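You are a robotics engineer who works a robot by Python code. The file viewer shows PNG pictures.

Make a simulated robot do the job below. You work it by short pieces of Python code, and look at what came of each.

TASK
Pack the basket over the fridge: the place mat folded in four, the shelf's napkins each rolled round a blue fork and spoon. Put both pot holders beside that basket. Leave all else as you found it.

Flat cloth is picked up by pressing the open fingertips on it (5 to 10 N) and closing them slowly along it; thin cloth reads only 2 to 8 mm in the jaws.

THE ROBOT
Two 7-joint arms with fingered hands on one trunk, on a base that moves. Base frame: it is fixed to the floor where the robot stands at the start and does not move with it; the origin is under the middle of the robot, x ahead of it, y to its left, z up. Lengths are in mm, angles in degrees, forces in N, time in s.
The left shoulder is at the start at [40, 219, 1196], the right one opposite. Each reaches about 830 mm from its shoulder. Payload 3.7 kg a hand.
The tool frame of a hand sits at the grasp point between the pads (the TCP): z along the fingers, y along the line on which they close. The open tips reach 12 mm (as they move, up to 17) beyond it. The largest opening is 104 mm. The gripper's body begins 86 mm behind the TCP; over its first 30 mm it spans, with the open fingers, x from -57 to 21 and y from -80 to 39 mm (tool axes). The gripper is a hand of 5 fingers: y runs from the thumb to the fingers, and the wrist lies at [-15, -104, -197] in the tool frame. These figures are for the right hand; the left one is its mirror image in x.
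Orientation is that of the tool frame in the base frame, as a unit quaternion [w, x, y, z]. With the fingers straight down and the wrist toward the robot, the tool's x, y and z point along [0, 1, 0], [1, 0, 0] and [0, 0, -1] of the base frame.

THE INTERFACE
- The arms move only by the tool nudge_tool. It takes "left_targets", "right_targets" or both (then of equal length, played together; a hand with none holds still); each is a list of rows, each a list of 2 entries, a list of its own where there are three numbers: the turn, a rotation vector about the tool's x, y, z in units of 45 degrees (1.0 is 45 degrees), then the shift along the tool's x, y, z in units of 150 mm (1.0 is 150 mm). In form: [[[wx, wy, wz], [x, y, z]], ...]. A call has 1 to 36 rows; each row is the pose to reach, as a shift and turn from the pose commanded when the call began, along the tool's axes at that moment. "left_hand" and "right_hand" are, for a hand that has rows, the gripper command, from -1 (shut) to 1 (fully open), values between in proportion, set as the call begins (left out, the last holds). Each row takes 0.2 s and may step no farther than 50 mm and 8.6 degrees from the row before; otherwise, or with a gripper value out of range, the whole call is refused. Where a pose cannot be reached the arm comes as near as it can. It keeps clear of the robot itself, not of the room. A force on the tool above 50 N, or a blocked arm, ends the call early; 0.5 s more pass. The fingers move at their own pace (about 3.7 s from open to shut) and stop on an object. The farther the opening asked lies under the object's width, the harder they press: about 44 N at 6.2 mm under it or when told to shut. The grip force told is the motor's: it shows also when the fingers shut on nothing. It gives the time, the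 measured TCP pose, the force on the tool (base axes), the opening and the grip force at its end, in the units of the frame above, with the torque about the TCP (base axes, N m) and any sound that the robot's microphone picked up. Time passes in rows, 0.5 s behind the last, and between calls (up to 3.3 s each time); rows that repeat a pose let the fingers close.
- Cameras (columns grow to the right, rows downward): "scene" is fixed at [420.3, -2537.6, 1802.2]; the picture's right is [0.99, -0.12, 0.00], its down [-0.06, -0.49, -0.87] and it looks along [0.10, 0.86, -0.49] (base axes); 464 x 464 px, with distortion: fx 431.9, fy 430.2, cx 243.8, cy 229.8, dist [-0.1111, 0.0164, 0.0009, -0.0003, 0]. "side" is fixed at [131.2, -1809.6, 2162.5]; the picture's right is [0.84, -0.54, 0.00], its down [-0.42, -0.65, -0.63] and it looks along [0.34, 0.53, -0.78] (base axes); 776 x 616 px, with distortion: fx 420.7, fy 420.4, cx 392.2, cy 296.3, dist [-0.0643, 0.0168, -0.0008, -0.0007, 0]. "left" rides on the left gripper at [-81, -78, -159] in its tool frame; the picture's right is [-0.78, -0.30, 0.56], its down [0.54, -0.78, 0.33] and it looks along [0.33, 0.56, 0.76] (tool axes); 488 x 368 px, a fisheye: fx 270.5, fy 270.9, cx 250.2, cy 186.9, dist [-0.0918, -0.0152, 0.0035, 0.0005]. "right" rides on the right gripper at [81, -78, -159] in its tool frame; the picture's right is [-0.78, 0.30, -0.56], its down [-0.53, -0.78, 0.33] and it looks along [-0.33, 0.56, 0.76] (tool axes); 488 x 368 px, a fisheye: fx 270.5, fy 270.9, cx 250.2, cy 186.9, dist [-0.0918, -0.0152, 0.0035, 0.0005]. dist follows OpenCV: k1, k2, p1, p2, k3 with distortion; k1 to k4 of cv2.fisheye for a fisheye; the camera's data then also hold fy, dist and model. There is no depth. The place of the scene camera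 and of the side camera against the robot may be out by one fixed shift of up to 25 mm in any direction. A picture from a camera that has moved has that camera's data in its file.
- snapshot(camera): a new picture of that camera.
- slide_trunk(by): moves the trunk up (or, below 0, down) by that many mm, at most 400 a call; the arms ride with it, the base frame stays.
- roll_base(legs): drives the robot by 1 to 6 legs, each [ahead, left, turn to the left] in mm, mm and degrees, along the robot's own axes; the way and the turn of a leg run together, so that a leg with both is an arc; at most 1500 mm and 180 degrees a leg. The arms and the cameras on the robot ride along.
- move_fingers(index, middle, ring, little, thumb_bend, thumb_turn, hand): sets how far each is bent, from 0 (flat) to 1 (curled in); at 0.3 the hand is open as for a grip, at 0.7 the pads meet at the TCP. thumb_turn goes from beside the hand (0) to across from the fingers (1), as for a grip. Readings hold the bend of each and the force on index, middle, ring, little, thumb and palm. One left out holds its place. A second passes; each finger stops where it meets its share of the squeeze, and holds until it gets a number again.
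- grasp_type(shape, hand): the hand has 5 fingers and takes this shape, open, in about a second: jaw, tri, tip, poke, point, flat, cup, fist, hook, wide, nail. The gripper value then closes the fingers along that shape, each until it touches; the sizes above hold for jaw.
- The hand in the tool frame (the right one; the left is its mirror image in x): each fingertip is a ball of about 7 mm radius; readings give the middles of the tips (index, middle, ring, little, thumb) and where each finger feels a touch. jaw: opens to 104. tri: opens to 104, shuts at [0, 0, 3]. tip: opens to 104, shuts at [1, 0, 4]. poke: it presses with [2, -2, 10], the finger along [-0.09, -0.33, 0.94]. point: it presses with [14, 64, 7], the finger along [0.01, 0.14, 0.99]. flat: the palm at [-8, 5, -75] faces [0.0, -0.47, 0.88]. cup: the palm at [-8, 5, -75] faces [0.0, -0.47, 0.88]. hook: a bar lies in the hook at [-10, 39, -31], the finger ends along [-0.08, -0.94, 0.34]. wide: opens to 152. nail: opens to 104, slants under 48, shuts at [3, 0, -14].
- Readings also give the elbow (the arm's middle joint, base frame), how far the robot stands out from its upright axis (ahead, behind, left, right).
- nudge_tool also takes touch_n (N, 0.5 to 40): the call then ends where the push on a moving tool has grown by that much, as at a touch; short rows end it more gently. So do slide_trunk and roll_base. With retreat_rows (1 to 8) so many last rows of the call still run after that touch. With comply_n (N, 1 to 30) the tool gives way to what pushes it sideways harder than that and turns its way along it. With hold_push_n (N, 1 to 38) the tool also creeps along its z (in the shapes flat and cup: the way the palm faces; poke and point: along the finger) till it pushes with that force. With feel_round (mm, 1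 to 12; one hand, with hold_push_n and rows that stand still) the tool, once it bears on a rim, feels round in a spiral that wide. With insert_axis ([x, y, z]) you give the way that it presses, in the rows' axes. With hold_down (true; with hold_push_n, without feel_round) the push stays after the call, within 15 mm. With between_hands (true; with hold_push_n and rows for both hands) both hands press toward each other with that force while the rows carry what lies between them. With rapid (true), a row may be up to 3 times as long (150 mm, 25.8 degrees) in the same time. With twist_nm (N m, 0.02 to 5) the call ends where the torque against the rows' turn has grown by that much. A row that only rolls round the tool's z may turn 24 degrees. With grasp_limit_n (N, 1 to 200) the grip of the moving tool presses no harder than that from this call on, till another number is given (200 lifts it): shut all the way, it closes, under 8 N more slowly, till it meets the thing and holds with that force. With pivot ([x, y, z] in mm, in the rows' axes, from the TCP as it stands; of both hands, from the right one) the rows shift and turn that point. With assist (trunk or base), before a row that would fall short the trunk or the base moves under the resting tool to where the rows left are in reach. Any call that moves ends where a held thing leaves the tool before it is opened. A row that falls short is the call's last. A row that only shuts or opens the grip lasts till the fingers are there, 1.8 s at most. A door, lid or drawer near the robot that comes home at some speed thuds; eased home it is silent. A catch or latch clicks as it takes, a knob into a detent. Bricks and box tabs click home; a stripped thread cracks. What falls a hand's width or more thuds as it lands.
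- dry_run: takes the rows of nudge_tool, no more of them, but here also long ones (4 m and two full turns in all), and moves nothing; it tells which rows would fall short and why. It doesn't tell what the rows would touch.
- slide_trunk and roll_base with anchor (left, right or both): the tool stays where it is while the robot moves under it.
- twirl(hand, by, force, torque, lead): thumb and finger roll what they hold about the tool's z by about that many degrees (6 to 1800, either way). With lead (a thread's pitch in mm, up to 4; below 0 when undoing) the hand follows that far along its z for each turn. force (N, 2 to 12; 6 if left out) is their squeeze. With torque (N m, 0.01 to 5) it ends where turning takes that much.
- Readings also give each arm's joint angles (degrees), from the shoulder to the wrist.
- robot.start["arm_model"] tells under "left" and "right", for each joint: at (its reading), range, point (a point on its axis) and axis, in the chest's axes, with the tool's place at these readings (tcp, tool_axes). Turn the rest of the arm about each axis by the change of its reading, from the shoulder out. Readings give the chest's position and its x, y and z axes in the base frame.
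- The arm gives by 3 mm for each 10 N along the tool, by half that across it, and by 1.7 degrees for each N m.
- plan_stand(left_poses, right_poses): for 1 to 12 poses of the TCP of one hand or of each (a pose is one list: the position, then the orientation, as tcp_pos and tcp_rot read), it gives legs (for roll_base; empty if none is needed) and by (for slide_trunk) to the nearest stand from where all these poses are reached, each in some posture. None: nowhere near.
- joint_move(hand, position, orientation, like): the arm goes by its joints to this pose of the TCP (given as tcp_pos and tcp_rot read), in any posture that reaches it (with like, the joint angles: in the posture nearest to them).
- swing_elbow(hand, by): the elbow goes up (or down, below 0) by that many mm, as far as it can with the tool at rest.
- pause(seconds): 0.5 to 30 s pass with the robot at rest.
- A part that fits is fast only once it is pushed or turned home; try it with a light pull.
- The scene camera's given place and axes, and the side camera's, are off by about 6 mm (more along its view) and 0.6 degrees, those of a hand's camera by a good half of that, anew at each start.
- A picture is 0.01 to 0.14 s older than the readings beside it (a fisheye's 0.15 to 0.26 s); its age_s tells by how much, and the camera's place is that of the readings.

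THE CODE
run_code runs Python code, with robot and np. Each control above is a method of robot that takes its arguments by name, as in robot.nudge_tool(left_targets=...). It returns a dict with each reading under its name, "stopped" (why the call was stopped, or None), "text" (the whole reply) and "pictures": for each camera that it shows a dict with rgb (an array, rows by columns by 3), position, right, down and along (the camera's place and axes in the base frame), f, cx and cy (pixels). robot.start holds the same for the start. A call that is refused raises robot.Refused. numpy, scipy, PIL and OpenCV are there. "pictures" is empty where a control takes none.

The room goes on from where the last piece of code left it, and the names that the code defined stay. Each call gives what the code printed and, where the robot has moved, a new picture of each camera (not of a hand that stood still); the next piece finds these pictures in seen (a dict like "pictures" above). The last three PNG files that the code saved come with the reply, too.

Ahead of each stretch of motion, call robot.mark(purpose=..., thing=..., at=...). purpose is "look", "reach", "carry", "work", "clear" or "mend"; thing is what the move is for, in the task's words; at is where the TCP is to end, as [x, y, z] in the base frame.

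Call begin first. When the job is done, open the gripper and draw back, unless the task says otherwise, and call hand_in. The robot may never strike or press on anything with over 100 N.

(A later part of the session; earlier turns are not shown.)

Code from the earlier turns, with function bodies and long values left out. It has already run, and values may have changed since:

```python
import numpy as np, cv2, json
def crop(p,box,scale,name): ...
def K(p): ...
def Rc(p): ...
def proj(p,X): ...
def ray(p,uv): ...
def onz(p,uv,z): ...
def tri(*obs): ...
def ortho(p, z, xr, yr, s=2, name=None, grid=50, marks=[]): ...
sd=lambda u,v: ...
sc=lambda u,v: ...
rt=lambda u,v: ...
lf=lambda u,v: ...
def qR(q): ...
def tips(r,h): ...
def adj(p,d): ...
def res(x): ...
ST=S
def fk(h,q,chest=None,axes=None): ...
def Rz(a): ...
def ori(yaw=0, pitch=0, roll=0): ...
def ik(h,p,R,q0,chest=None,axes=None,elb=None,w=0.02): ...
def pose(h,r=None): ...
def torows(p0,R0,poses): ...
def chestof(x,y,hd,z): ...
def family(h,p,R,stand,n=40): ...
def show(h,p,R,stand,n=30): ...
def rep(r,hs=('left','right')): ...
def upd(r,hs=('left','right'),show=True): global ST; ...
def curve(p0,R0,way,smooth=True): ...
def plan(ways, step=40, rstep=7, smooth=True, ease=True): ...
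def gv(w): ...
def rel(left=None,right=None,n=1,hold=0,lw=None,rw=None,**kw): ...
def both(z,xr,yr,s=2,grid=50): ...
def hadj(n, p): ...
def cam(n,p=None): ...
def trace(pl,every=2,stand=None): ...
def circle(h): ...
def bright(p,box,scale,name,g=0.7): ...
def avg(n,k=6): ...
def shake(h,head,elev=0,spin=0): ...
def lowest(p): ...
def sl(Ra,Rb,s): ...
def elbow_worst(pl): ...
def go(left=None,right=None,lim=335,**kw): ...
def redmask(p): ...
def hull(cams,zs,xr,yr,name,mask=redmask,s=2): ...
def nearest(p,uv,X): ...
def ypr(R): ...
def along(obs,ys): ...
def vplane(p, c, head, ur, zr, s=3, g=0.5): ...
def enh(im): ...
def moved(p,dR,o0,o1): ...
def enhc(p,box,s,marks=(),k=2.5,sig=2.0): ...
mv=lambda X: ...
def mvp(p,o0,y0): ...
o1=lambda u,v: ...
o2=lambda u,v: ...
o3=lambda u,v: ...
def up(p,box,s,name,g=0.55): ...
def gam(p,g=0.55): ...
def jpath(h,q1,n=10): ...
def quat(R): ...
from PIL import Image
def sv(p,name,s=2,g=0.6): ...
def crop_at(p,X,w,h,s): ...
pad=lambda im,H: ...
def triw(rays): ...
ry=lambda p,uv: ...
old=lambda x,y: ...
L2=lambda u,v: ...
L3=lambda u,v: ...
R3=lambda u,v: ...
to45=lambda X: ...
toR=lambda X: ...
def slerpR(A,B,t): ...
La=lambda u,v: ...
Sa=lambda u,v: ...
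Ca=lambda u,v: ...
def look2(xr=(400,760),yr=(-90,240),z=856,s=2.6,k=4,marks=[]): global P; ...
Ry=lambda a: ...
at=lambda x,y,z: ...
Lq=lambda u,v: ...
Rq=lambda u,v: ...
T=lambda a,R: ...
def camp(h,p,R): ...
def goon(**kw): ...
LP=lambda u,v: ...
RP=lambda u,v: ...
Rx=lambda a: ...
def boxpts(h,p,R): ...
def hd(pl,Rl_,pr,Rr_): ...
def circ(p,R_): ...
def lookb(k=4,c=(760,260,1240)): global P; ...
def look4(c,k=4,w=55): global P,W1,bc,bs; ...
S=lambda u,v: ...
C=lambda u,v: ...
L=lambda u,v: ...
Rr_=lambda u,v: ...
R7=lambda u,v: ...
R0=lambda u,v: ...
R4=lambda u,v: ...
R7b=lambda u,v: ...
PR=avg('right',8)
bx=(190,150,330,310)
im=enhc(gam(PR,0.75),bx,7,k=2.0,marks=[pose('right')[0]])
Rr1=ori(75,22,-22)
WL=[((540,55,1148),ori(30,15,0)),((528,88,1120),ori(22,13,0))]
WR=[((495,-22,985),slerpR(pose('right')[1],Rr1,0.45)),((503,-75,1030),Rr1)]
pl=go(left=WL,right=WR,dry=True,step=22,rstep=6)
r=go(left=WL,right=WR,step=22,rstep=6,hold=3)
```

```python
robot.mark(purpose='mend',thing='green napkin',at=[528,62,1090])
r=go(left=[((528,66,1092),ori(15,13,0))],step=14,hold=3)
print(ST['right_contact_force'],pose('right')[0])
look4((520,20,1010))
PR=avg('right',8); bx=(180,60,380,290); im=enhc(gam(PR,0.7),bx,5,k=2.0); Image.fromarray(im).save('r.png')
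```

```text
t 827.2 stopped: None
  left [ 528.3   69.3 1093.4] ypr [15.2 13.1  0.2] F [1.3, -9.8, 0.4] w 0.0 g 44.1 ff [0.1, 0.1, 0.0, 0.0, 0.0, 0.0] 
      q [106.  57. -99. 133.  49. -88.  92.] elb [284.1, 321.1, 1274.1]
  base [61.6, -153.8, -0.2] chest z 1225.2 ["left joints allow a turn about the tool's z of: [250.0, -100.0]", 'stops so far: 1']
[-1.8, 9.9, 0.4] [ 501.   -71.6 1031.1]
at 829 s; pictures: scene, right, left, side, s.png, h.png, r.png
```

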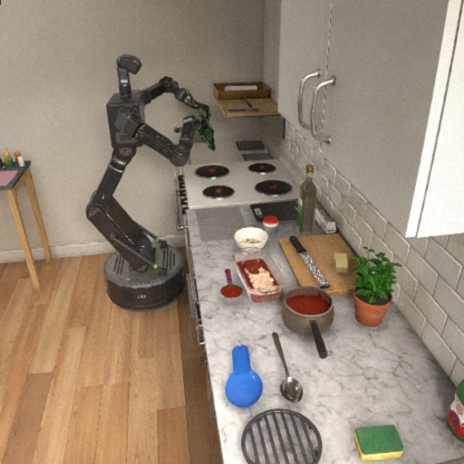

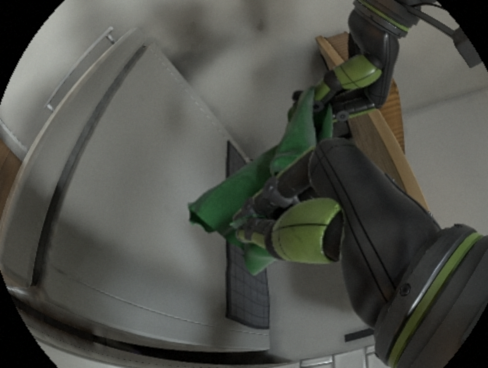

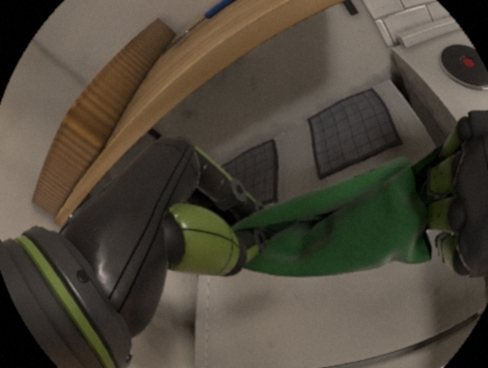

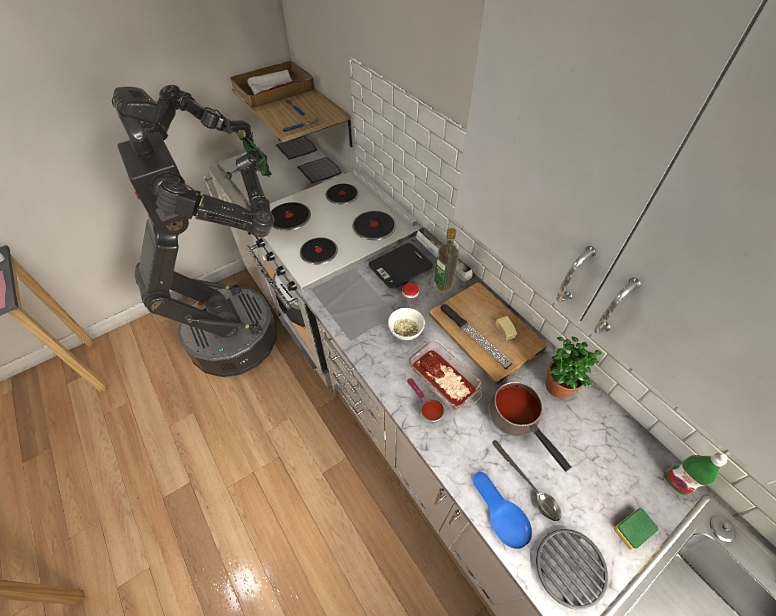

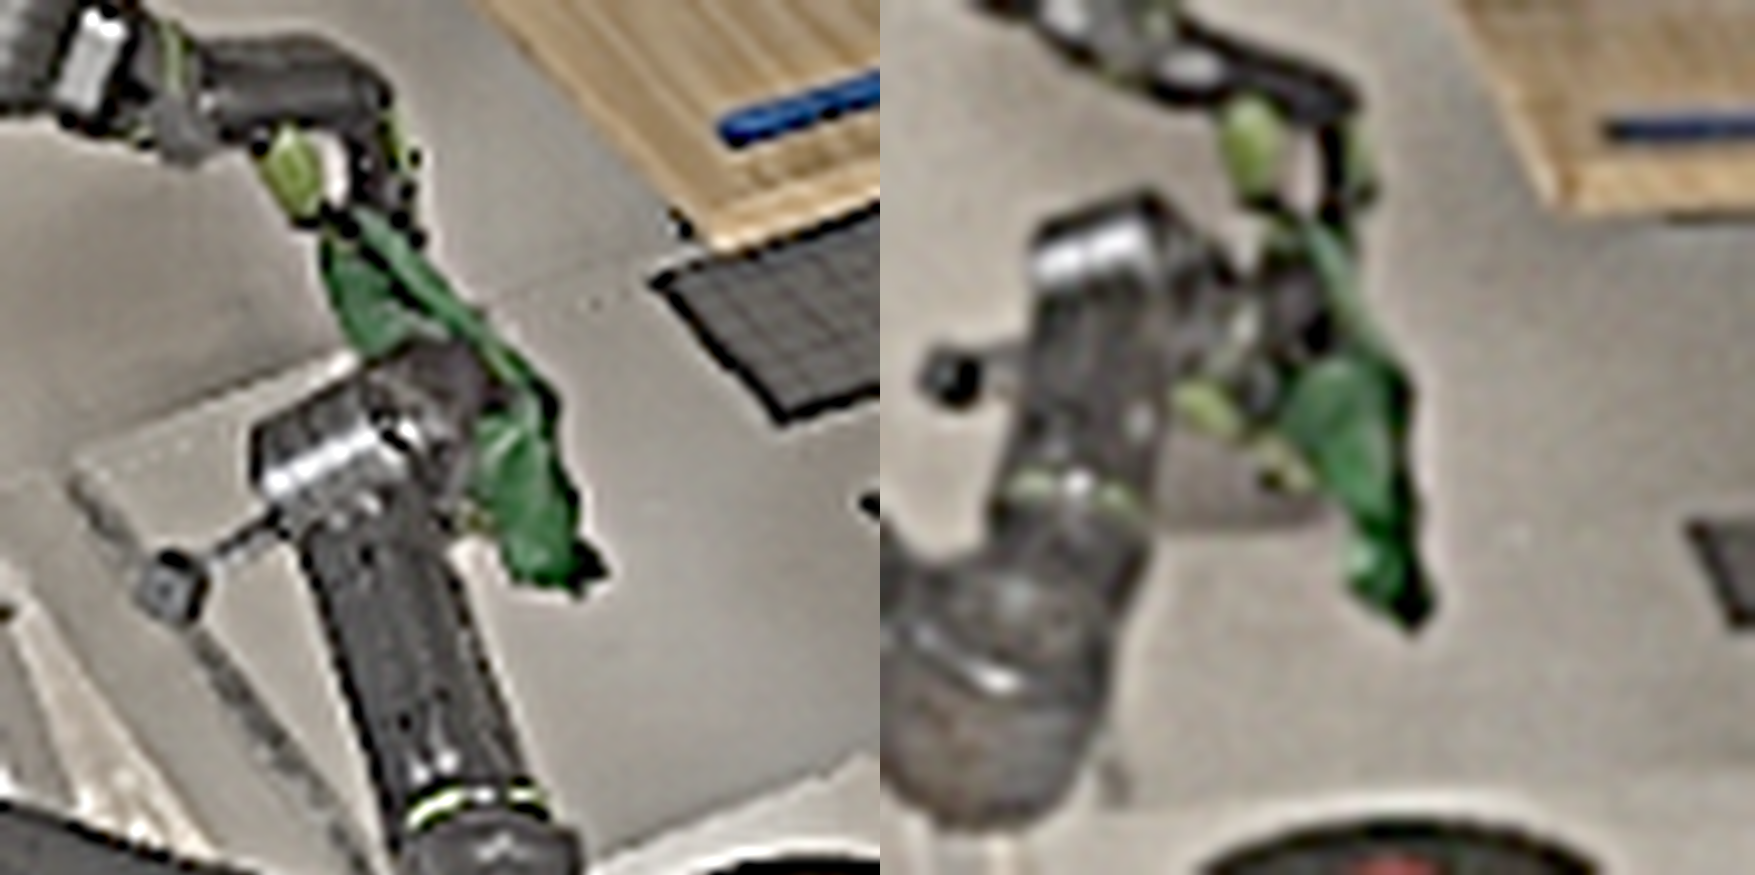

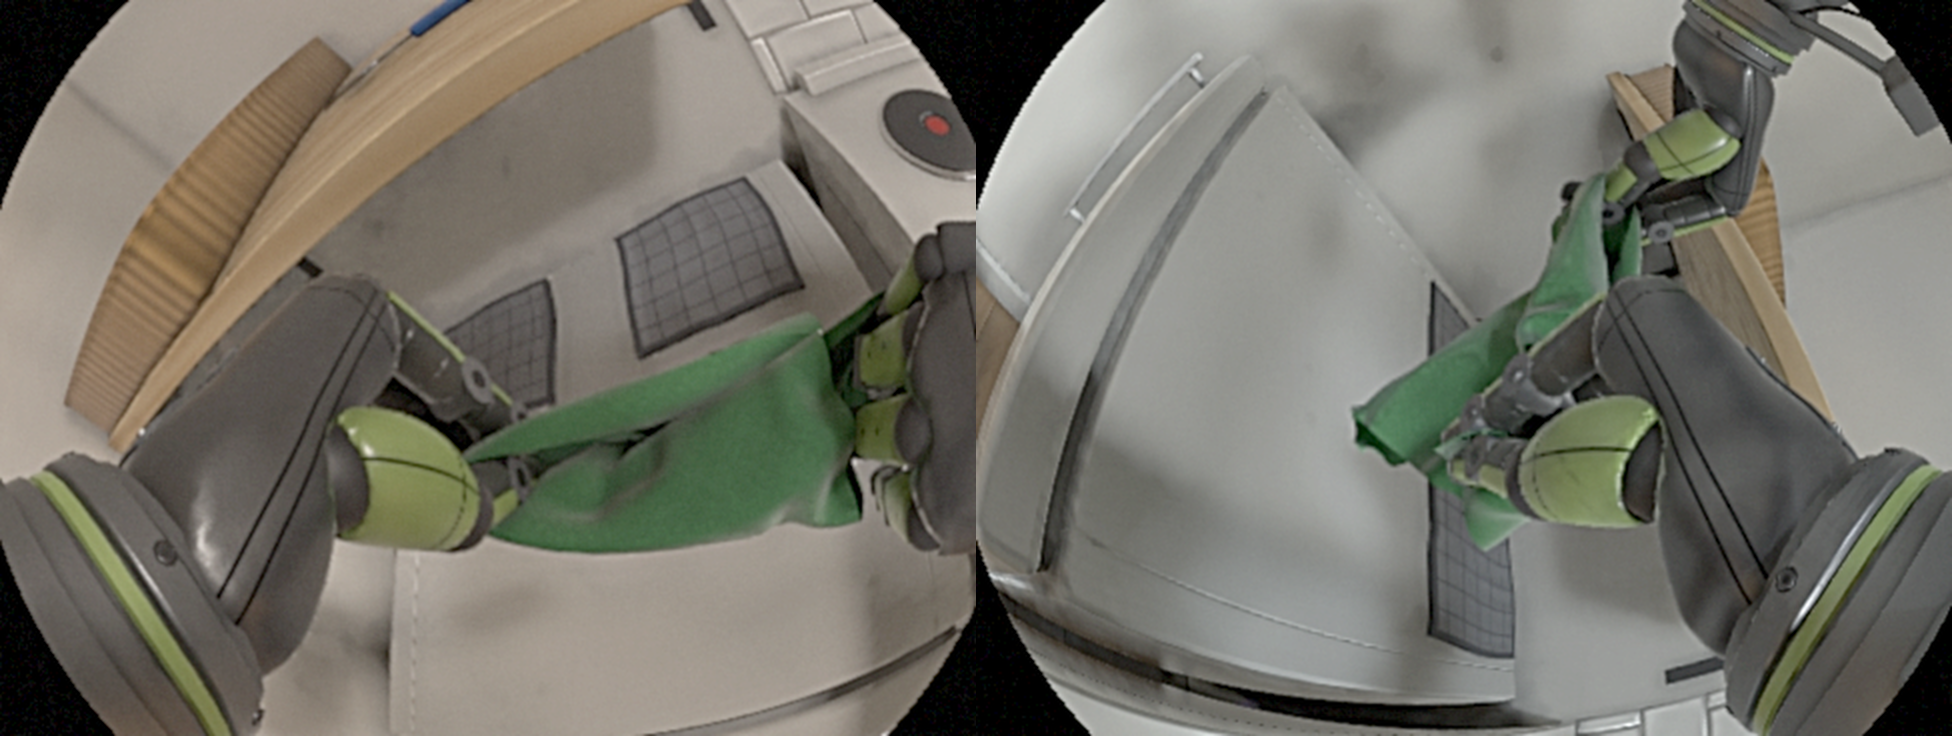

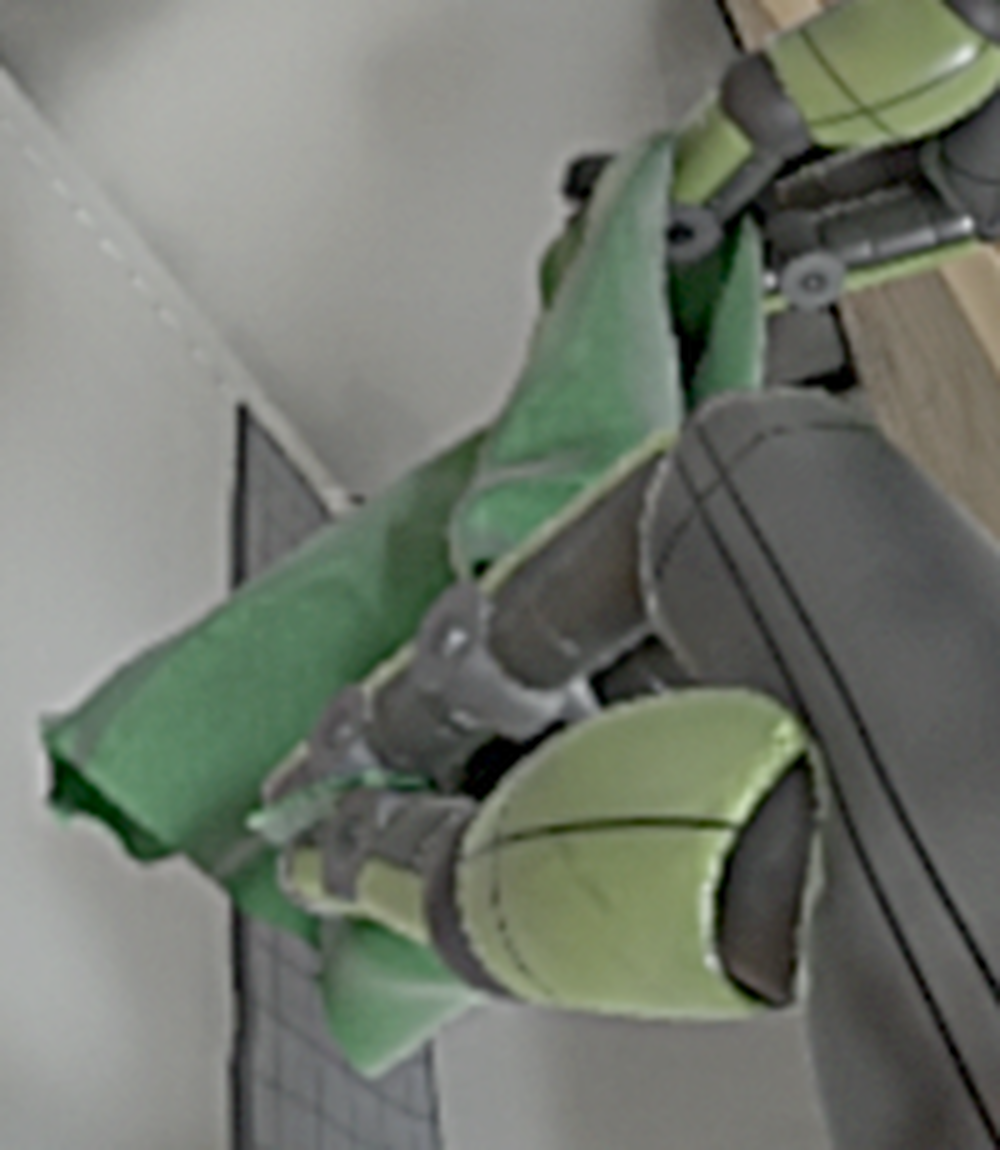

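```python
robot.mark(purpose='clear',thing='green napkin',at=[515,80,1030])
r=rel(left=(0,-8,0),n=2,hold=3,lw=50)
WL=[((522,78,1092),ori(10,13,0)),((510,82,1040),ori(5,12,0))]
pl=go(left=WL,dry=True,step=22); print([circ(*a) for a in pl['left']],[int(hd(a[0],a[1],*pose('right'))) for a in pl['left']])
look4((520,0,980))
```

```text
t 830.2 stopped: None
  left [ 528.4   65.7 1092.6] ypr [15.2 13.   0.7] F [-0.2, -0.2, 0.7] w 51.0 g 0.1 ff [0.1, 0.0, 0.1, 0.0, 0.0, 0.0] 
      q [106.  56. -99. 133.  49. -89.  92.] elb [289.9, 317.0, 1275.0]
  base [61.6, -153.8, -0.2] chest z 1225.2 ["left joints allow a turn about the tool's z of: [250.0, -80.0]", 'stops so far: 1']
5 rows: every row is in reach
[(330, 278), (343, 270), (347, 266), (350, 264), (350, 264)] [72, 75, 63, 49, 44]
at 831 s; pictures: scene, left, side, s.png, h.png
```

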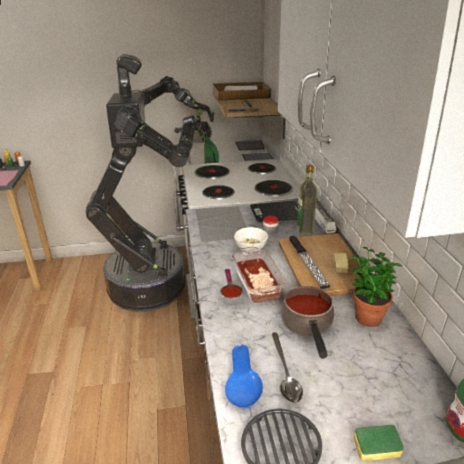

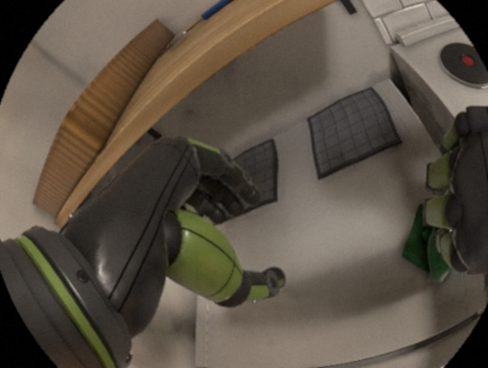

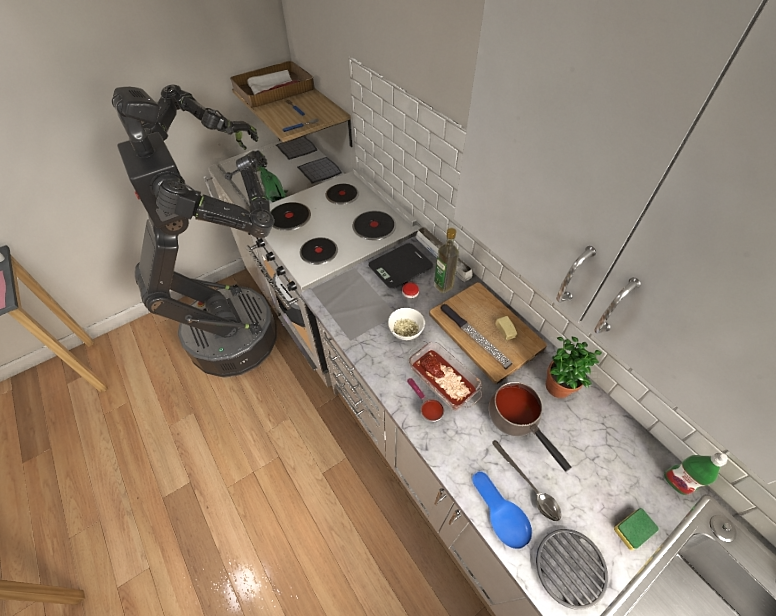

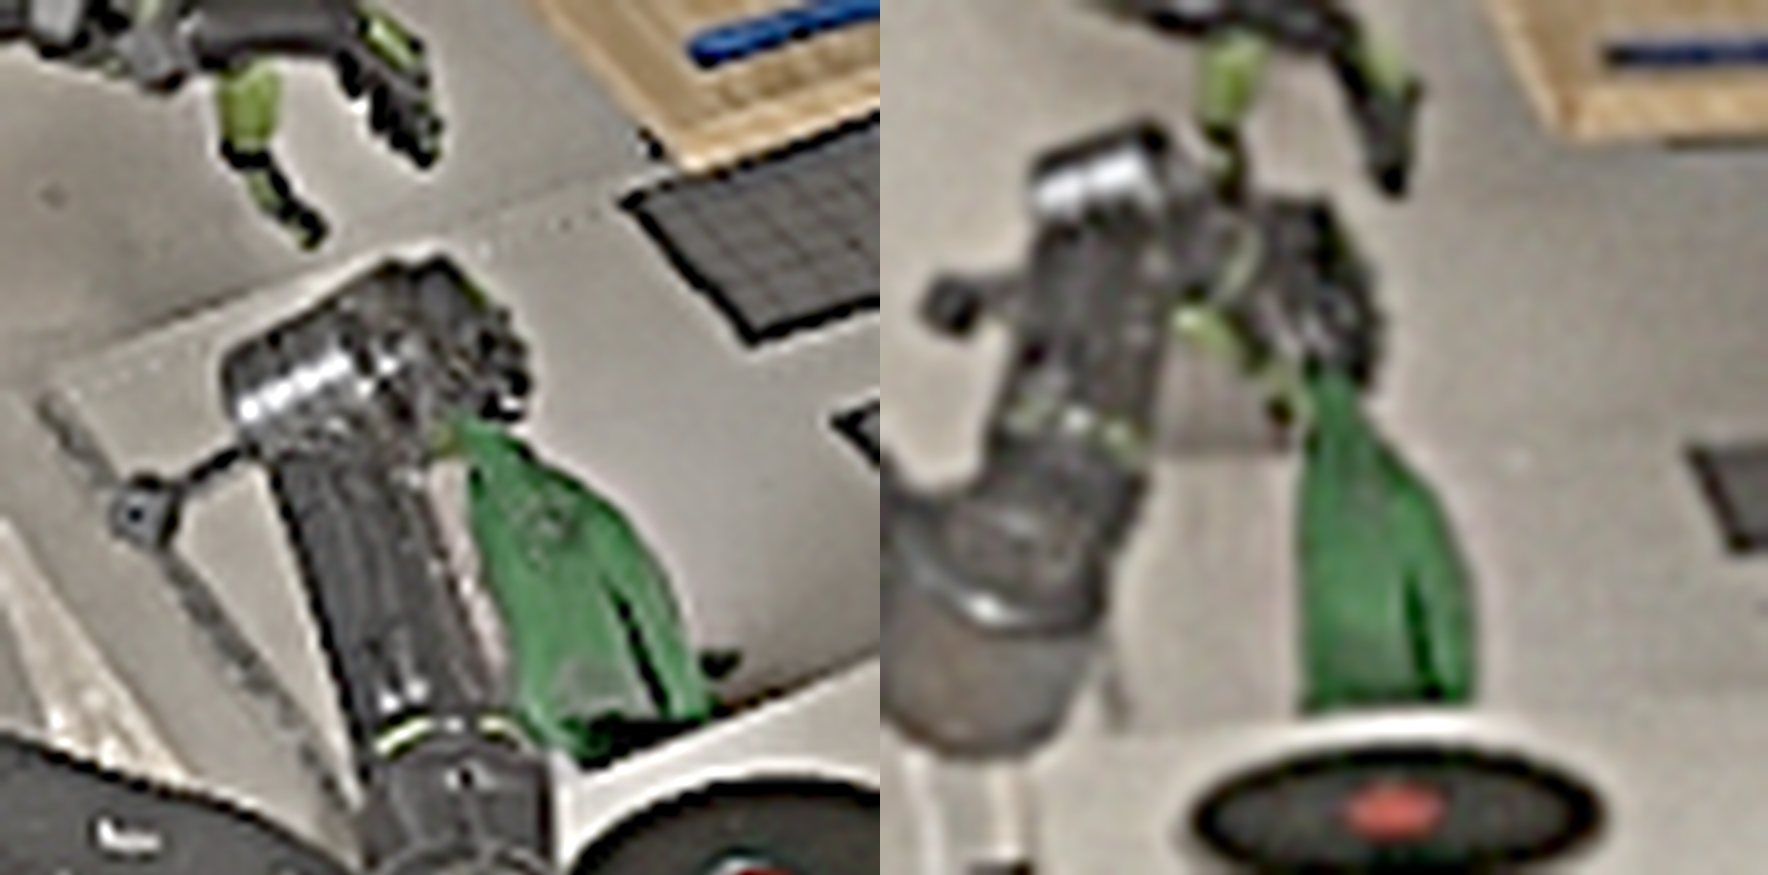

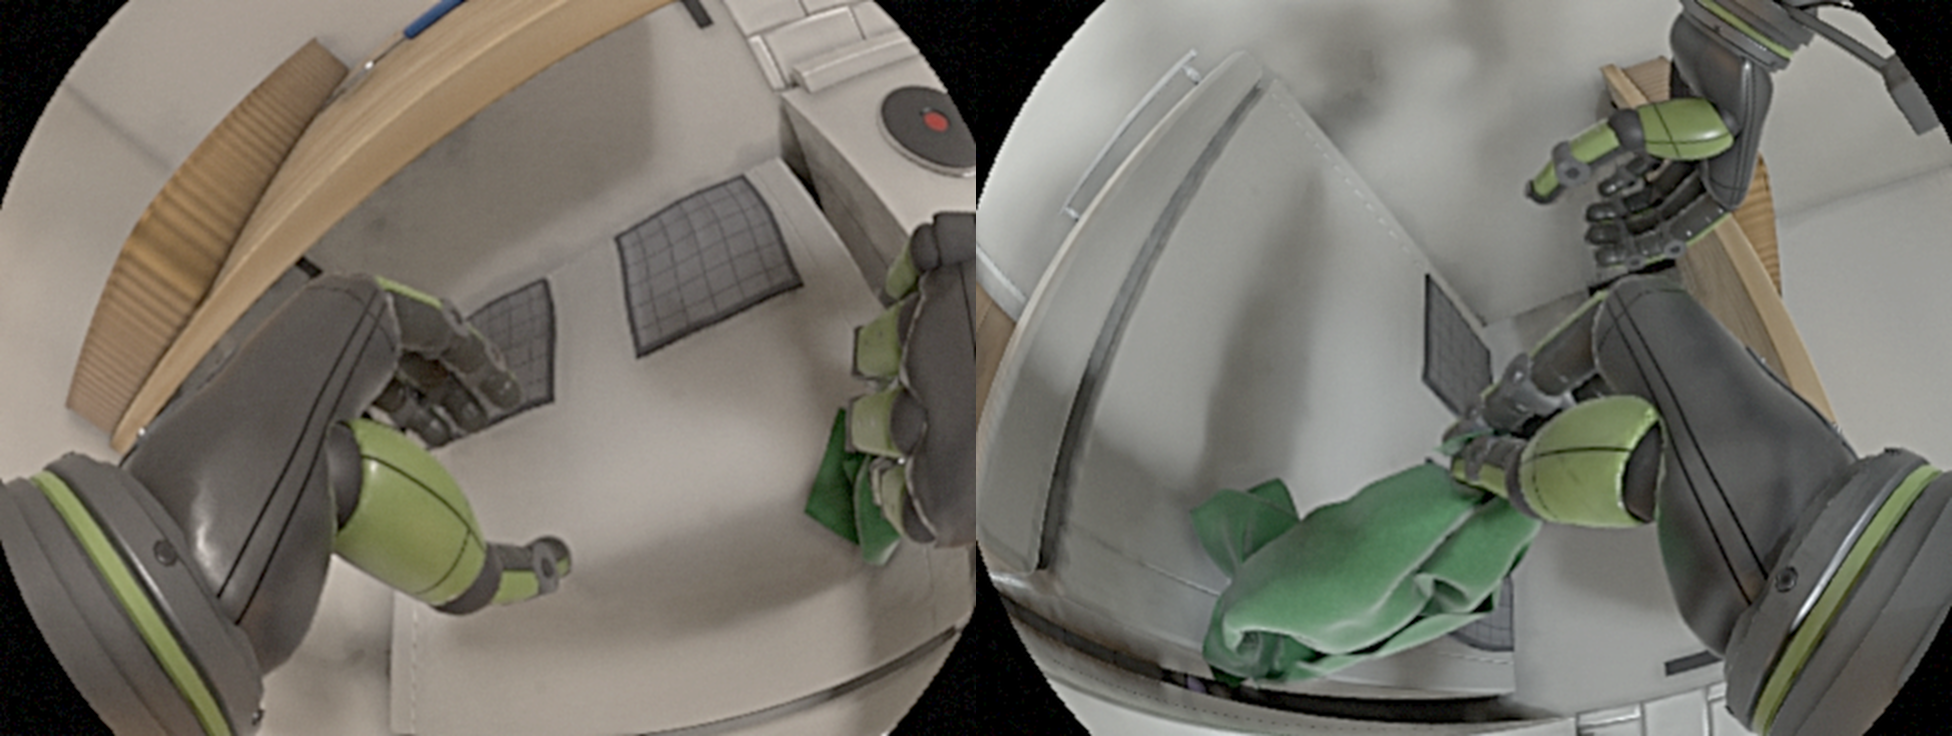

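```python
print(circ(*pose('left')))
robot.mark(purpose='reach',thing='green napkin second corner',at=[500,150,1000])
r=upd(robot.swing_elbow(hand='left',by=-300))
Rr2=ori(20,18,25)
WL=[((515,130,1040),ori(0,15,0)),((490,180,1010),ori(-15,25,0))]
WR=[((505,-75,1120),slerpR(pose('right')[1],Rr2,0.4)),((510,-30,1255),Rr2)]
pl=go(left=WL,right=WR,dry=True,step=30,rstep=7); print([int(hd(a[0],a[1],b[0],b[1])) for a,b in zip(pl['left'],pl['right'])]); trace(pl,3)
```

```text
(318, 284)
t 832.6 stopped: None
  left [ 527.9   64.8 1093.2] ypr [15.2 12.8  0.8] F [-0.4, -0.7, 0.3] w 50.5 g 0.0 ff [0.0, 0.0, 0.0, 0.1, 0.0, 0.0] 
      q [  54.   41.  -38.  133.   28. -115.   61.] elb [311.0, 264.9, 1091.1]
  right [ 503.4  -74.8 1030.3] ypr [ 83.6  20.2 -23.6] F [-0.4, 0.1, 0.1] w 0.0 g 44.0 ff [0.0, 0.1, 0.0, 0.0, 0.1, 0.0] 
      q [ 57.  27. -64. 118.  47. -52.  -3.] elb [355.1, -500.0, 1074.9]
  base [61.6, -153.8, -0.2] chest z 1224.3 ['left hand out of reach, approached as far as the arm can: row 1', 'stops so far: 1']
12 rows: every row is in reach
[55, 32, 53, 85, 119, 140, 158, 176, 196, 218, 234, 241]
l [ 527.   74. 1086.] [  51.   44.  -37.  133.   29. -110.   60.] 0.0 E [ 296.  279. 1089.] W [ 381.   52. 1254.]
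l [ 518.  120. 1047.] [ 33.  63. -27. 135.  36. -83.  54.] 0.0 E [ 201.  343. 1106.] W [ 367.  126. 1212.]
l [ 508.  150. 1026.] [ 14.  83. -21. 134.  37. -52.  57.] 0.0 E [ 133.  379. 1183.] W [ 349.  180. 1181.]
l [ 496.  173. 1012.] [ 15.  99. -37. 132.  16. -26.  78.] 0.0 E [ 109.  380. 1265.] W [ 330.  223. 1154.]
l [ 490.  180. 1010.] [ 23. 101. -48. 131.   4. -19.  87.] 0.0 E [  97.  379. 1273.] W [ 322.  241. 1145.]
r [ 504.  -75. 1040.] [ 57.  26. -63. 118.  46. -54.   0.] 0.0 E [ 356. -496. 1075.] W [ 418. -229. 1179.]
r [ 505.  -75. 1102.] [ 60.  22. -55. 121.  43. -67.  21.] 0.0 E [ 371. -474. 1083.] W [ 407. -226. 1235.]
r [ 506.  -69. 1163.] [ 65.  15. -49. 120.  41. -81.  42.] 0.0 E [ 392. -438. 1105.] W [ 397. -213. 1294.]
r [ 509.  -46. 1224.] [ 73.   4. -45. 114.  39. -95.  60.] 0.0 E [ 412. -382. 1145.] W [ 389. -180. 1357.]
r [ 510.  -30. 1255.] [  77.   -1.  -43.  108.   38. -100.   69.] 0.0 E [ 417. -352. 1170.] W [ 386. -159. 1389.]
at 833 s; pictures: scene, side
```

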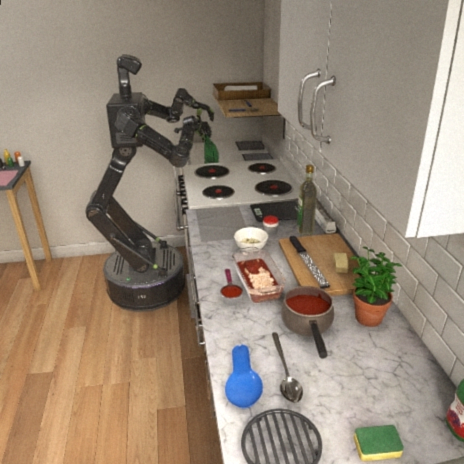

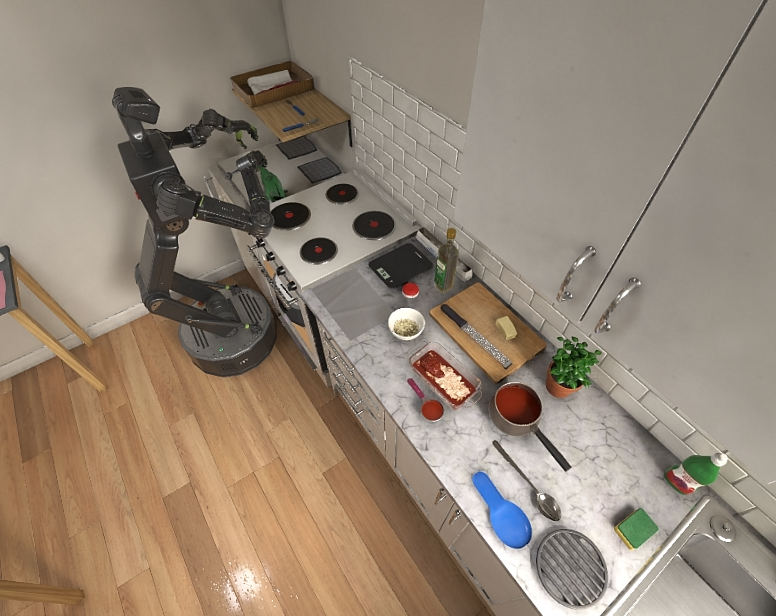

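```python
WL=[((548,72,1020),ori(3,26,0))]
pl=go(left=WL,dry=True,step=24,rstep=6); print([circ(*a) for a in pl['left']],[int(hd(a[0],a[1],*pose('right'))) for a in pl['left']]); trace(pl,2)
```

```text
5 rows: every row is in reach
[(321, 280), (329, 273), (336, 271), (342, 272), (344, 275)] [55, 41, 22, 17, 26]
l [ 530.   66. 1084.] [  51.   43.  -39.  133.   27. -110.   61.] 0.0 E [ 300.  273. 1086.] W [ 381.   43. 1249.]
l [ 540.   69. 1047.] [ 40.  50. -40. 135.  18. -92.  61.] 0.0 E [ 253.  301. 1073.] W [ 372.   62. 1194.]
l [ 548.   72. 1020.] [ 32.  55. -41. 135.  11. -77.  62.] 0.0 E [ 219.  318. 1071.] W [ 367.   78. 1152.]
at 833 s; pictures: scene, side
```

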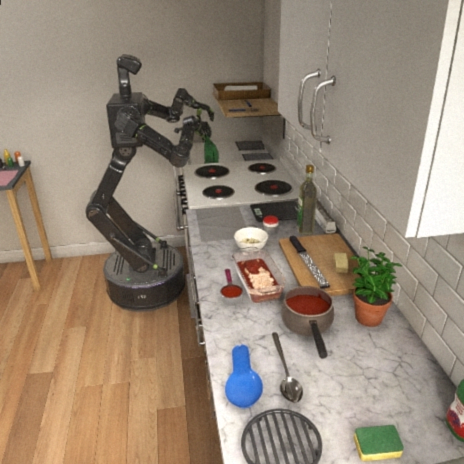

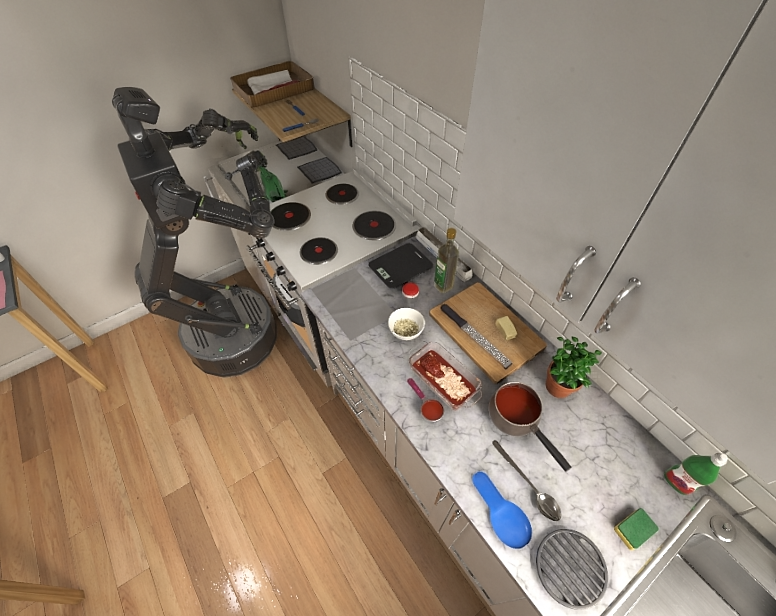

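```python
RRn=pose('right')[1]
WL=[((538,68,1062),ori(8,19,0)),((548,72,1020),ori(2,26,0))]
WR=[((512,-105,1065),RRn),((520,-112,1120),slerpR(RRn,Rr2,0.25))]
pl=go(left=WL,right=WR,dry=True,step=20,rstep=6); hh=[int(hd(a[0],a[1],b[0],b[1])) for a,b in zip(pl['left'],pl['right'])]; print(hh)
assert min(hh)>35
r=go(left=WL,right=WR,step=20,rstep=6)
r=upd(robot.swing_elbow(hand='left',by=-140))
WL=[((530,125,1010),ori(-8,26,0)),((505,170,1005),ori(-20,28,0))]
WR=[((520,-90,1195),slerpR(RRn,Rr2,0.65)),((515,-30,1255),Rr2)]
pl=go(left=WL,right=WR,dry=True,step=30,rstep=7); print([int(hd(a[0],a[1],b[0],b[1])) for a,b in zip(pl['left'],pl['right'])]); trace(pl,2)
```

```text
7 rows: every row is in reach
[59, 42, 31, 45, 67, 94, 102]
Traceback (most recent call last):
  File "code316", line 5, in <module>
    assert min(hh)>35
           ^^^^^^^^^^
AssertionError
at 833 s; pictures: scene, side
```

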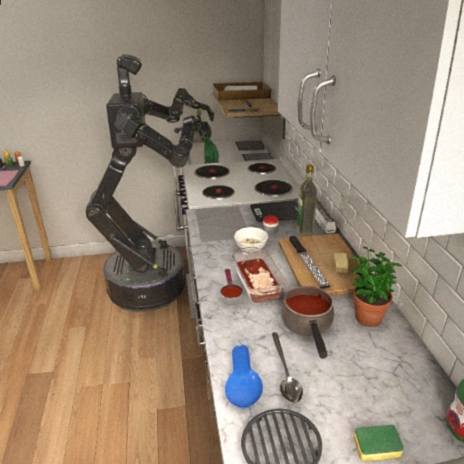

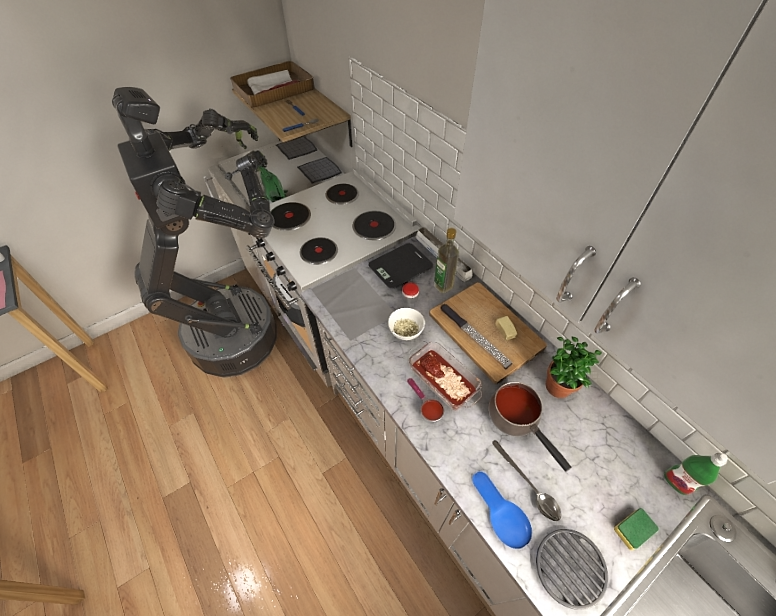

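```python
WL=[((535,70,1075),ori(8,17,0)),((548,74,1020),ori(2,26,0))]
WR=[((515,-108,1045),RRn),((522,-115,1120),slerpR(RRn,Rr2,0.25))]
pl=go(left=WL,right=WR,dry=True,step=20,rstep=6); hh=[int(hd(a[0],a[1],b[0],b[1])) for a,b in zip(pl['left'],pl['right'])]; print(hh)
assert min(hh)>35
r=go(left=WL,right=WR,step=20,rstep=6)
r=upd(robot.swing_elbow(hand='left',by=-140))
WL=[((530,125,1010),ori(-8,26,0)),((505,170,1005),ori(-20,28,0))]
WR=[((520,-90,1195),slerpR(RRn,Rr2,0.65)),((515,-30,1255),Rr2)]
pl=go(left=WL,right=WR,dry=True,step=30,rstep=7); print([int(hd(a[0],a[1],b[0],b[1])) for a,b in zip(pl['left'],pl['right'])]); trace(pl,2)
```

```text
7 rows: every row is in reach
[66, 61, 50, 61, 79, 100, 105]
t 834.4 stopped: None
  left [ 548.2   74.7 1019.8] ypr [ 2.1 26.2  0.1] F [-0.1, -0.2, 0.5] w 50.5 g 0.0 ff [0.1, 0.0, 0.0, 0.1, 0.0, 0.0] 
      q [ 30.  55. -38. 135.  11. -76.  60.] elb [212.0, 317.1, 1065.9]
  right [ 522.3 -114.7 1120.5] ypr [ 66.1  24.9 -11.1] F [0.2, 0.1, -0.1] w 0.0 g 44.1 ff [0.0, 0.0, 0.1, 0.0, 0.0, 0.0] 
      q [ 64.  30. -54. 120.  56. -62.  13.] elb [365.0, -518.1, 1113.1]
  base [61.6, -153.8, -0.2] chest z 1224.3 ["left joints allow a turn about the tool's z of: [250.0, -80.0]", "right joints allow a turn about the tool's z of: [70.0, -190.0]", 'stops so far: 1']
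t 836.2 stopped: None
  left [ 548.5   74.3 1019.5] ypr [ 1.9 26.   0.1] F [-0.4, -0.4, 0.8] w 50.5 g 0.0 ff [0.1, 0.0, 0.1, 0.0, 0.0, 0.0] 
      q [ 12.  13.  -2. 135.   4. -83.  12.] elb [184.9, 132.9, 927.1]
  right [ 522.3 -115.4 1120. ] ypr [ 66.2  24.8 -11.1] F [0.3, 0.2, -0.1] w 0.0 g 44.5 ff [0.0, 0.0, 0.0, 0.0, 0.0, 0.0] 
      q [ 64.  30. -54. 120.  55. -61.  12.] elb [363.9, -518.1, 1112.9]
  base [61.6, -153.8, -0.2] chest z 1225.6 ['stops so far: 1']
9 rows: every row is in reach
[117, 140, 158, 175, 194, 213, 225, 235, 240]
l [ 547.   80. 1018.] [ 11.  14.  -1. 134.   7. -81.  11.] 0.0 E [181. 140. 927.] W [ 366.   93. 1150.]
l [ 539.  104. 1013.] [  7.  19.   6. 134.  20. -78.   6.] 0.0 E [162. 168. 932.] W [ 360.  131. 1145.]
l [ 529.  128. 1010.] [  4.  23.  13. 132.  32. -74.   0.] 0.0 E [141. 194. 938.] W [ 353.  170. 1141.]
l [ 516.  152. 1007.] [ -1.  27.  21. 129.  48. -69.  -9.] 0.0 E [117. 217. 948.] W [ 343.  214. 1134.]
l [ 505.  170. 1005.] [ -4.  30.  26. 126.  59. -68. -18.] 0.0 E [102. 229. 955.] W [ 336.  247. 1130.]
r [ 522. -115. 1129.] [ 65.  29. -53. 120.  55. -63.  16.] 0.0 E [ 367. -514. 1116.] W [ 427. -267. 1263.]
r [ 521. -105. 1165.] [ 68.  24. -50. 119.  51. -72.  32.] 0.0 E [ 383. -490. 1128.] W [ 417. -252. 1296.]
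r [ 520.  -88. 1199.] [ 72.  18. -49. 118.  48. -81.  48.] 0.0 E [ 400. -458. 1146.] W [ 407. -230. 1330.]
r [ 517.  -59. 1231.] [ 77.  10. -48. 113.  45. -90.  62.] 0.0 E [ 414. -414. 1170.] W [ 398. -194. 1364.]
r [ 515.  -30. 1255.] [ 81.   3. -48. 107.  42. -96.  73.] 0.0 E [ 420. -374. 1191.] W [ 391. -159. 1389.]
at 836 s; pictures: scene, right, left, side
```

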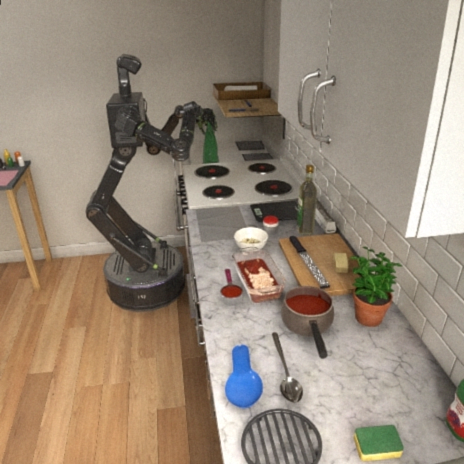

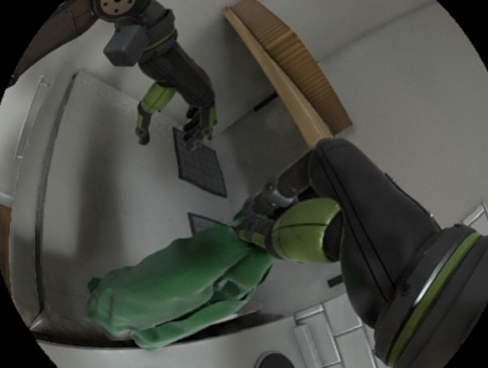

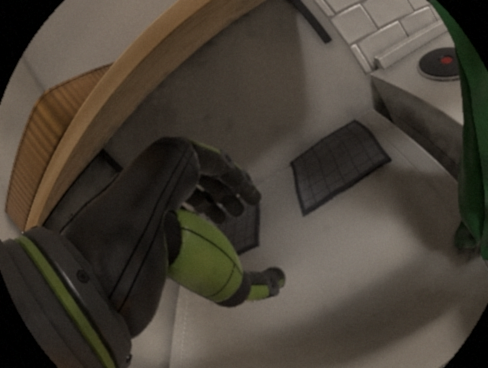

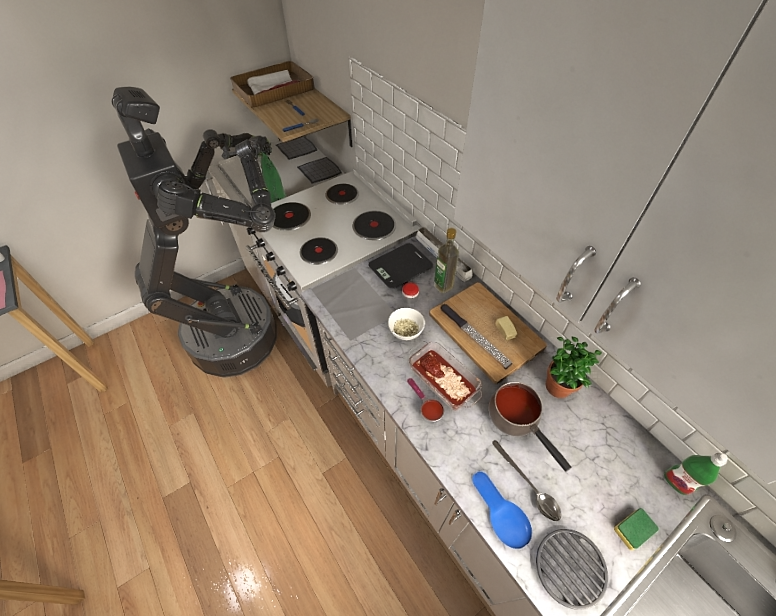

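```python
WL=[((530,125,1010),ori(-10,26,0)),((505,165,1000),ori(-30,30,0))]
WR=[((520,-90,1195),slerpR(RRn,Rr2,0.65)),((512,-20,1258),Rr2)]
r=go(left=WL,right=WR,step=28,rstep=6,hold=4)
look4((520,0,1060),w=70)
PLf=avg('left',8); Image.fromarray(enhc(gam(PLf,0.65),(230,0,488,368),3,k=2.0)).save('l.png')
```

```text
t 840.2 stopped: None
  left [505.  166.2 999.8] ypr [-30.2  30.1   0.2] F [-0.4, 0.1, 0.6] w 50.5 g 0.0 ff [0.0, 0.0, 0.1, 0.0, 0.0, 0.0] 
      q [ -5.  34.  26. 121.  74. -65. -29.] elb [96.9, 248.0, 966.1]
  right [ 511.9  -20.4 1257.9] ypr [12.1 16.3 25.9] F [-0.3, 0.5, 0.1] w 0.0 g 44.3 ff [0.0, 0.1, 0.1, 0.0, 0.0, 0.0] 
      q [ 87.   5. -54. 107.  46. -92.  78.] elb [422.0, -386.1, 1222.0]
  base [61.6, -153.8, -0.2] chest z 1224.5 ["left joints allow a turn about the tool's z of: [180.0, -110.0]", "right joints allow a turn about the tool's z of: [120.0, -210.0]", 'stops so far: 1']
at 843 s; pictures: scene, right, left, side, h.png, l.png
```

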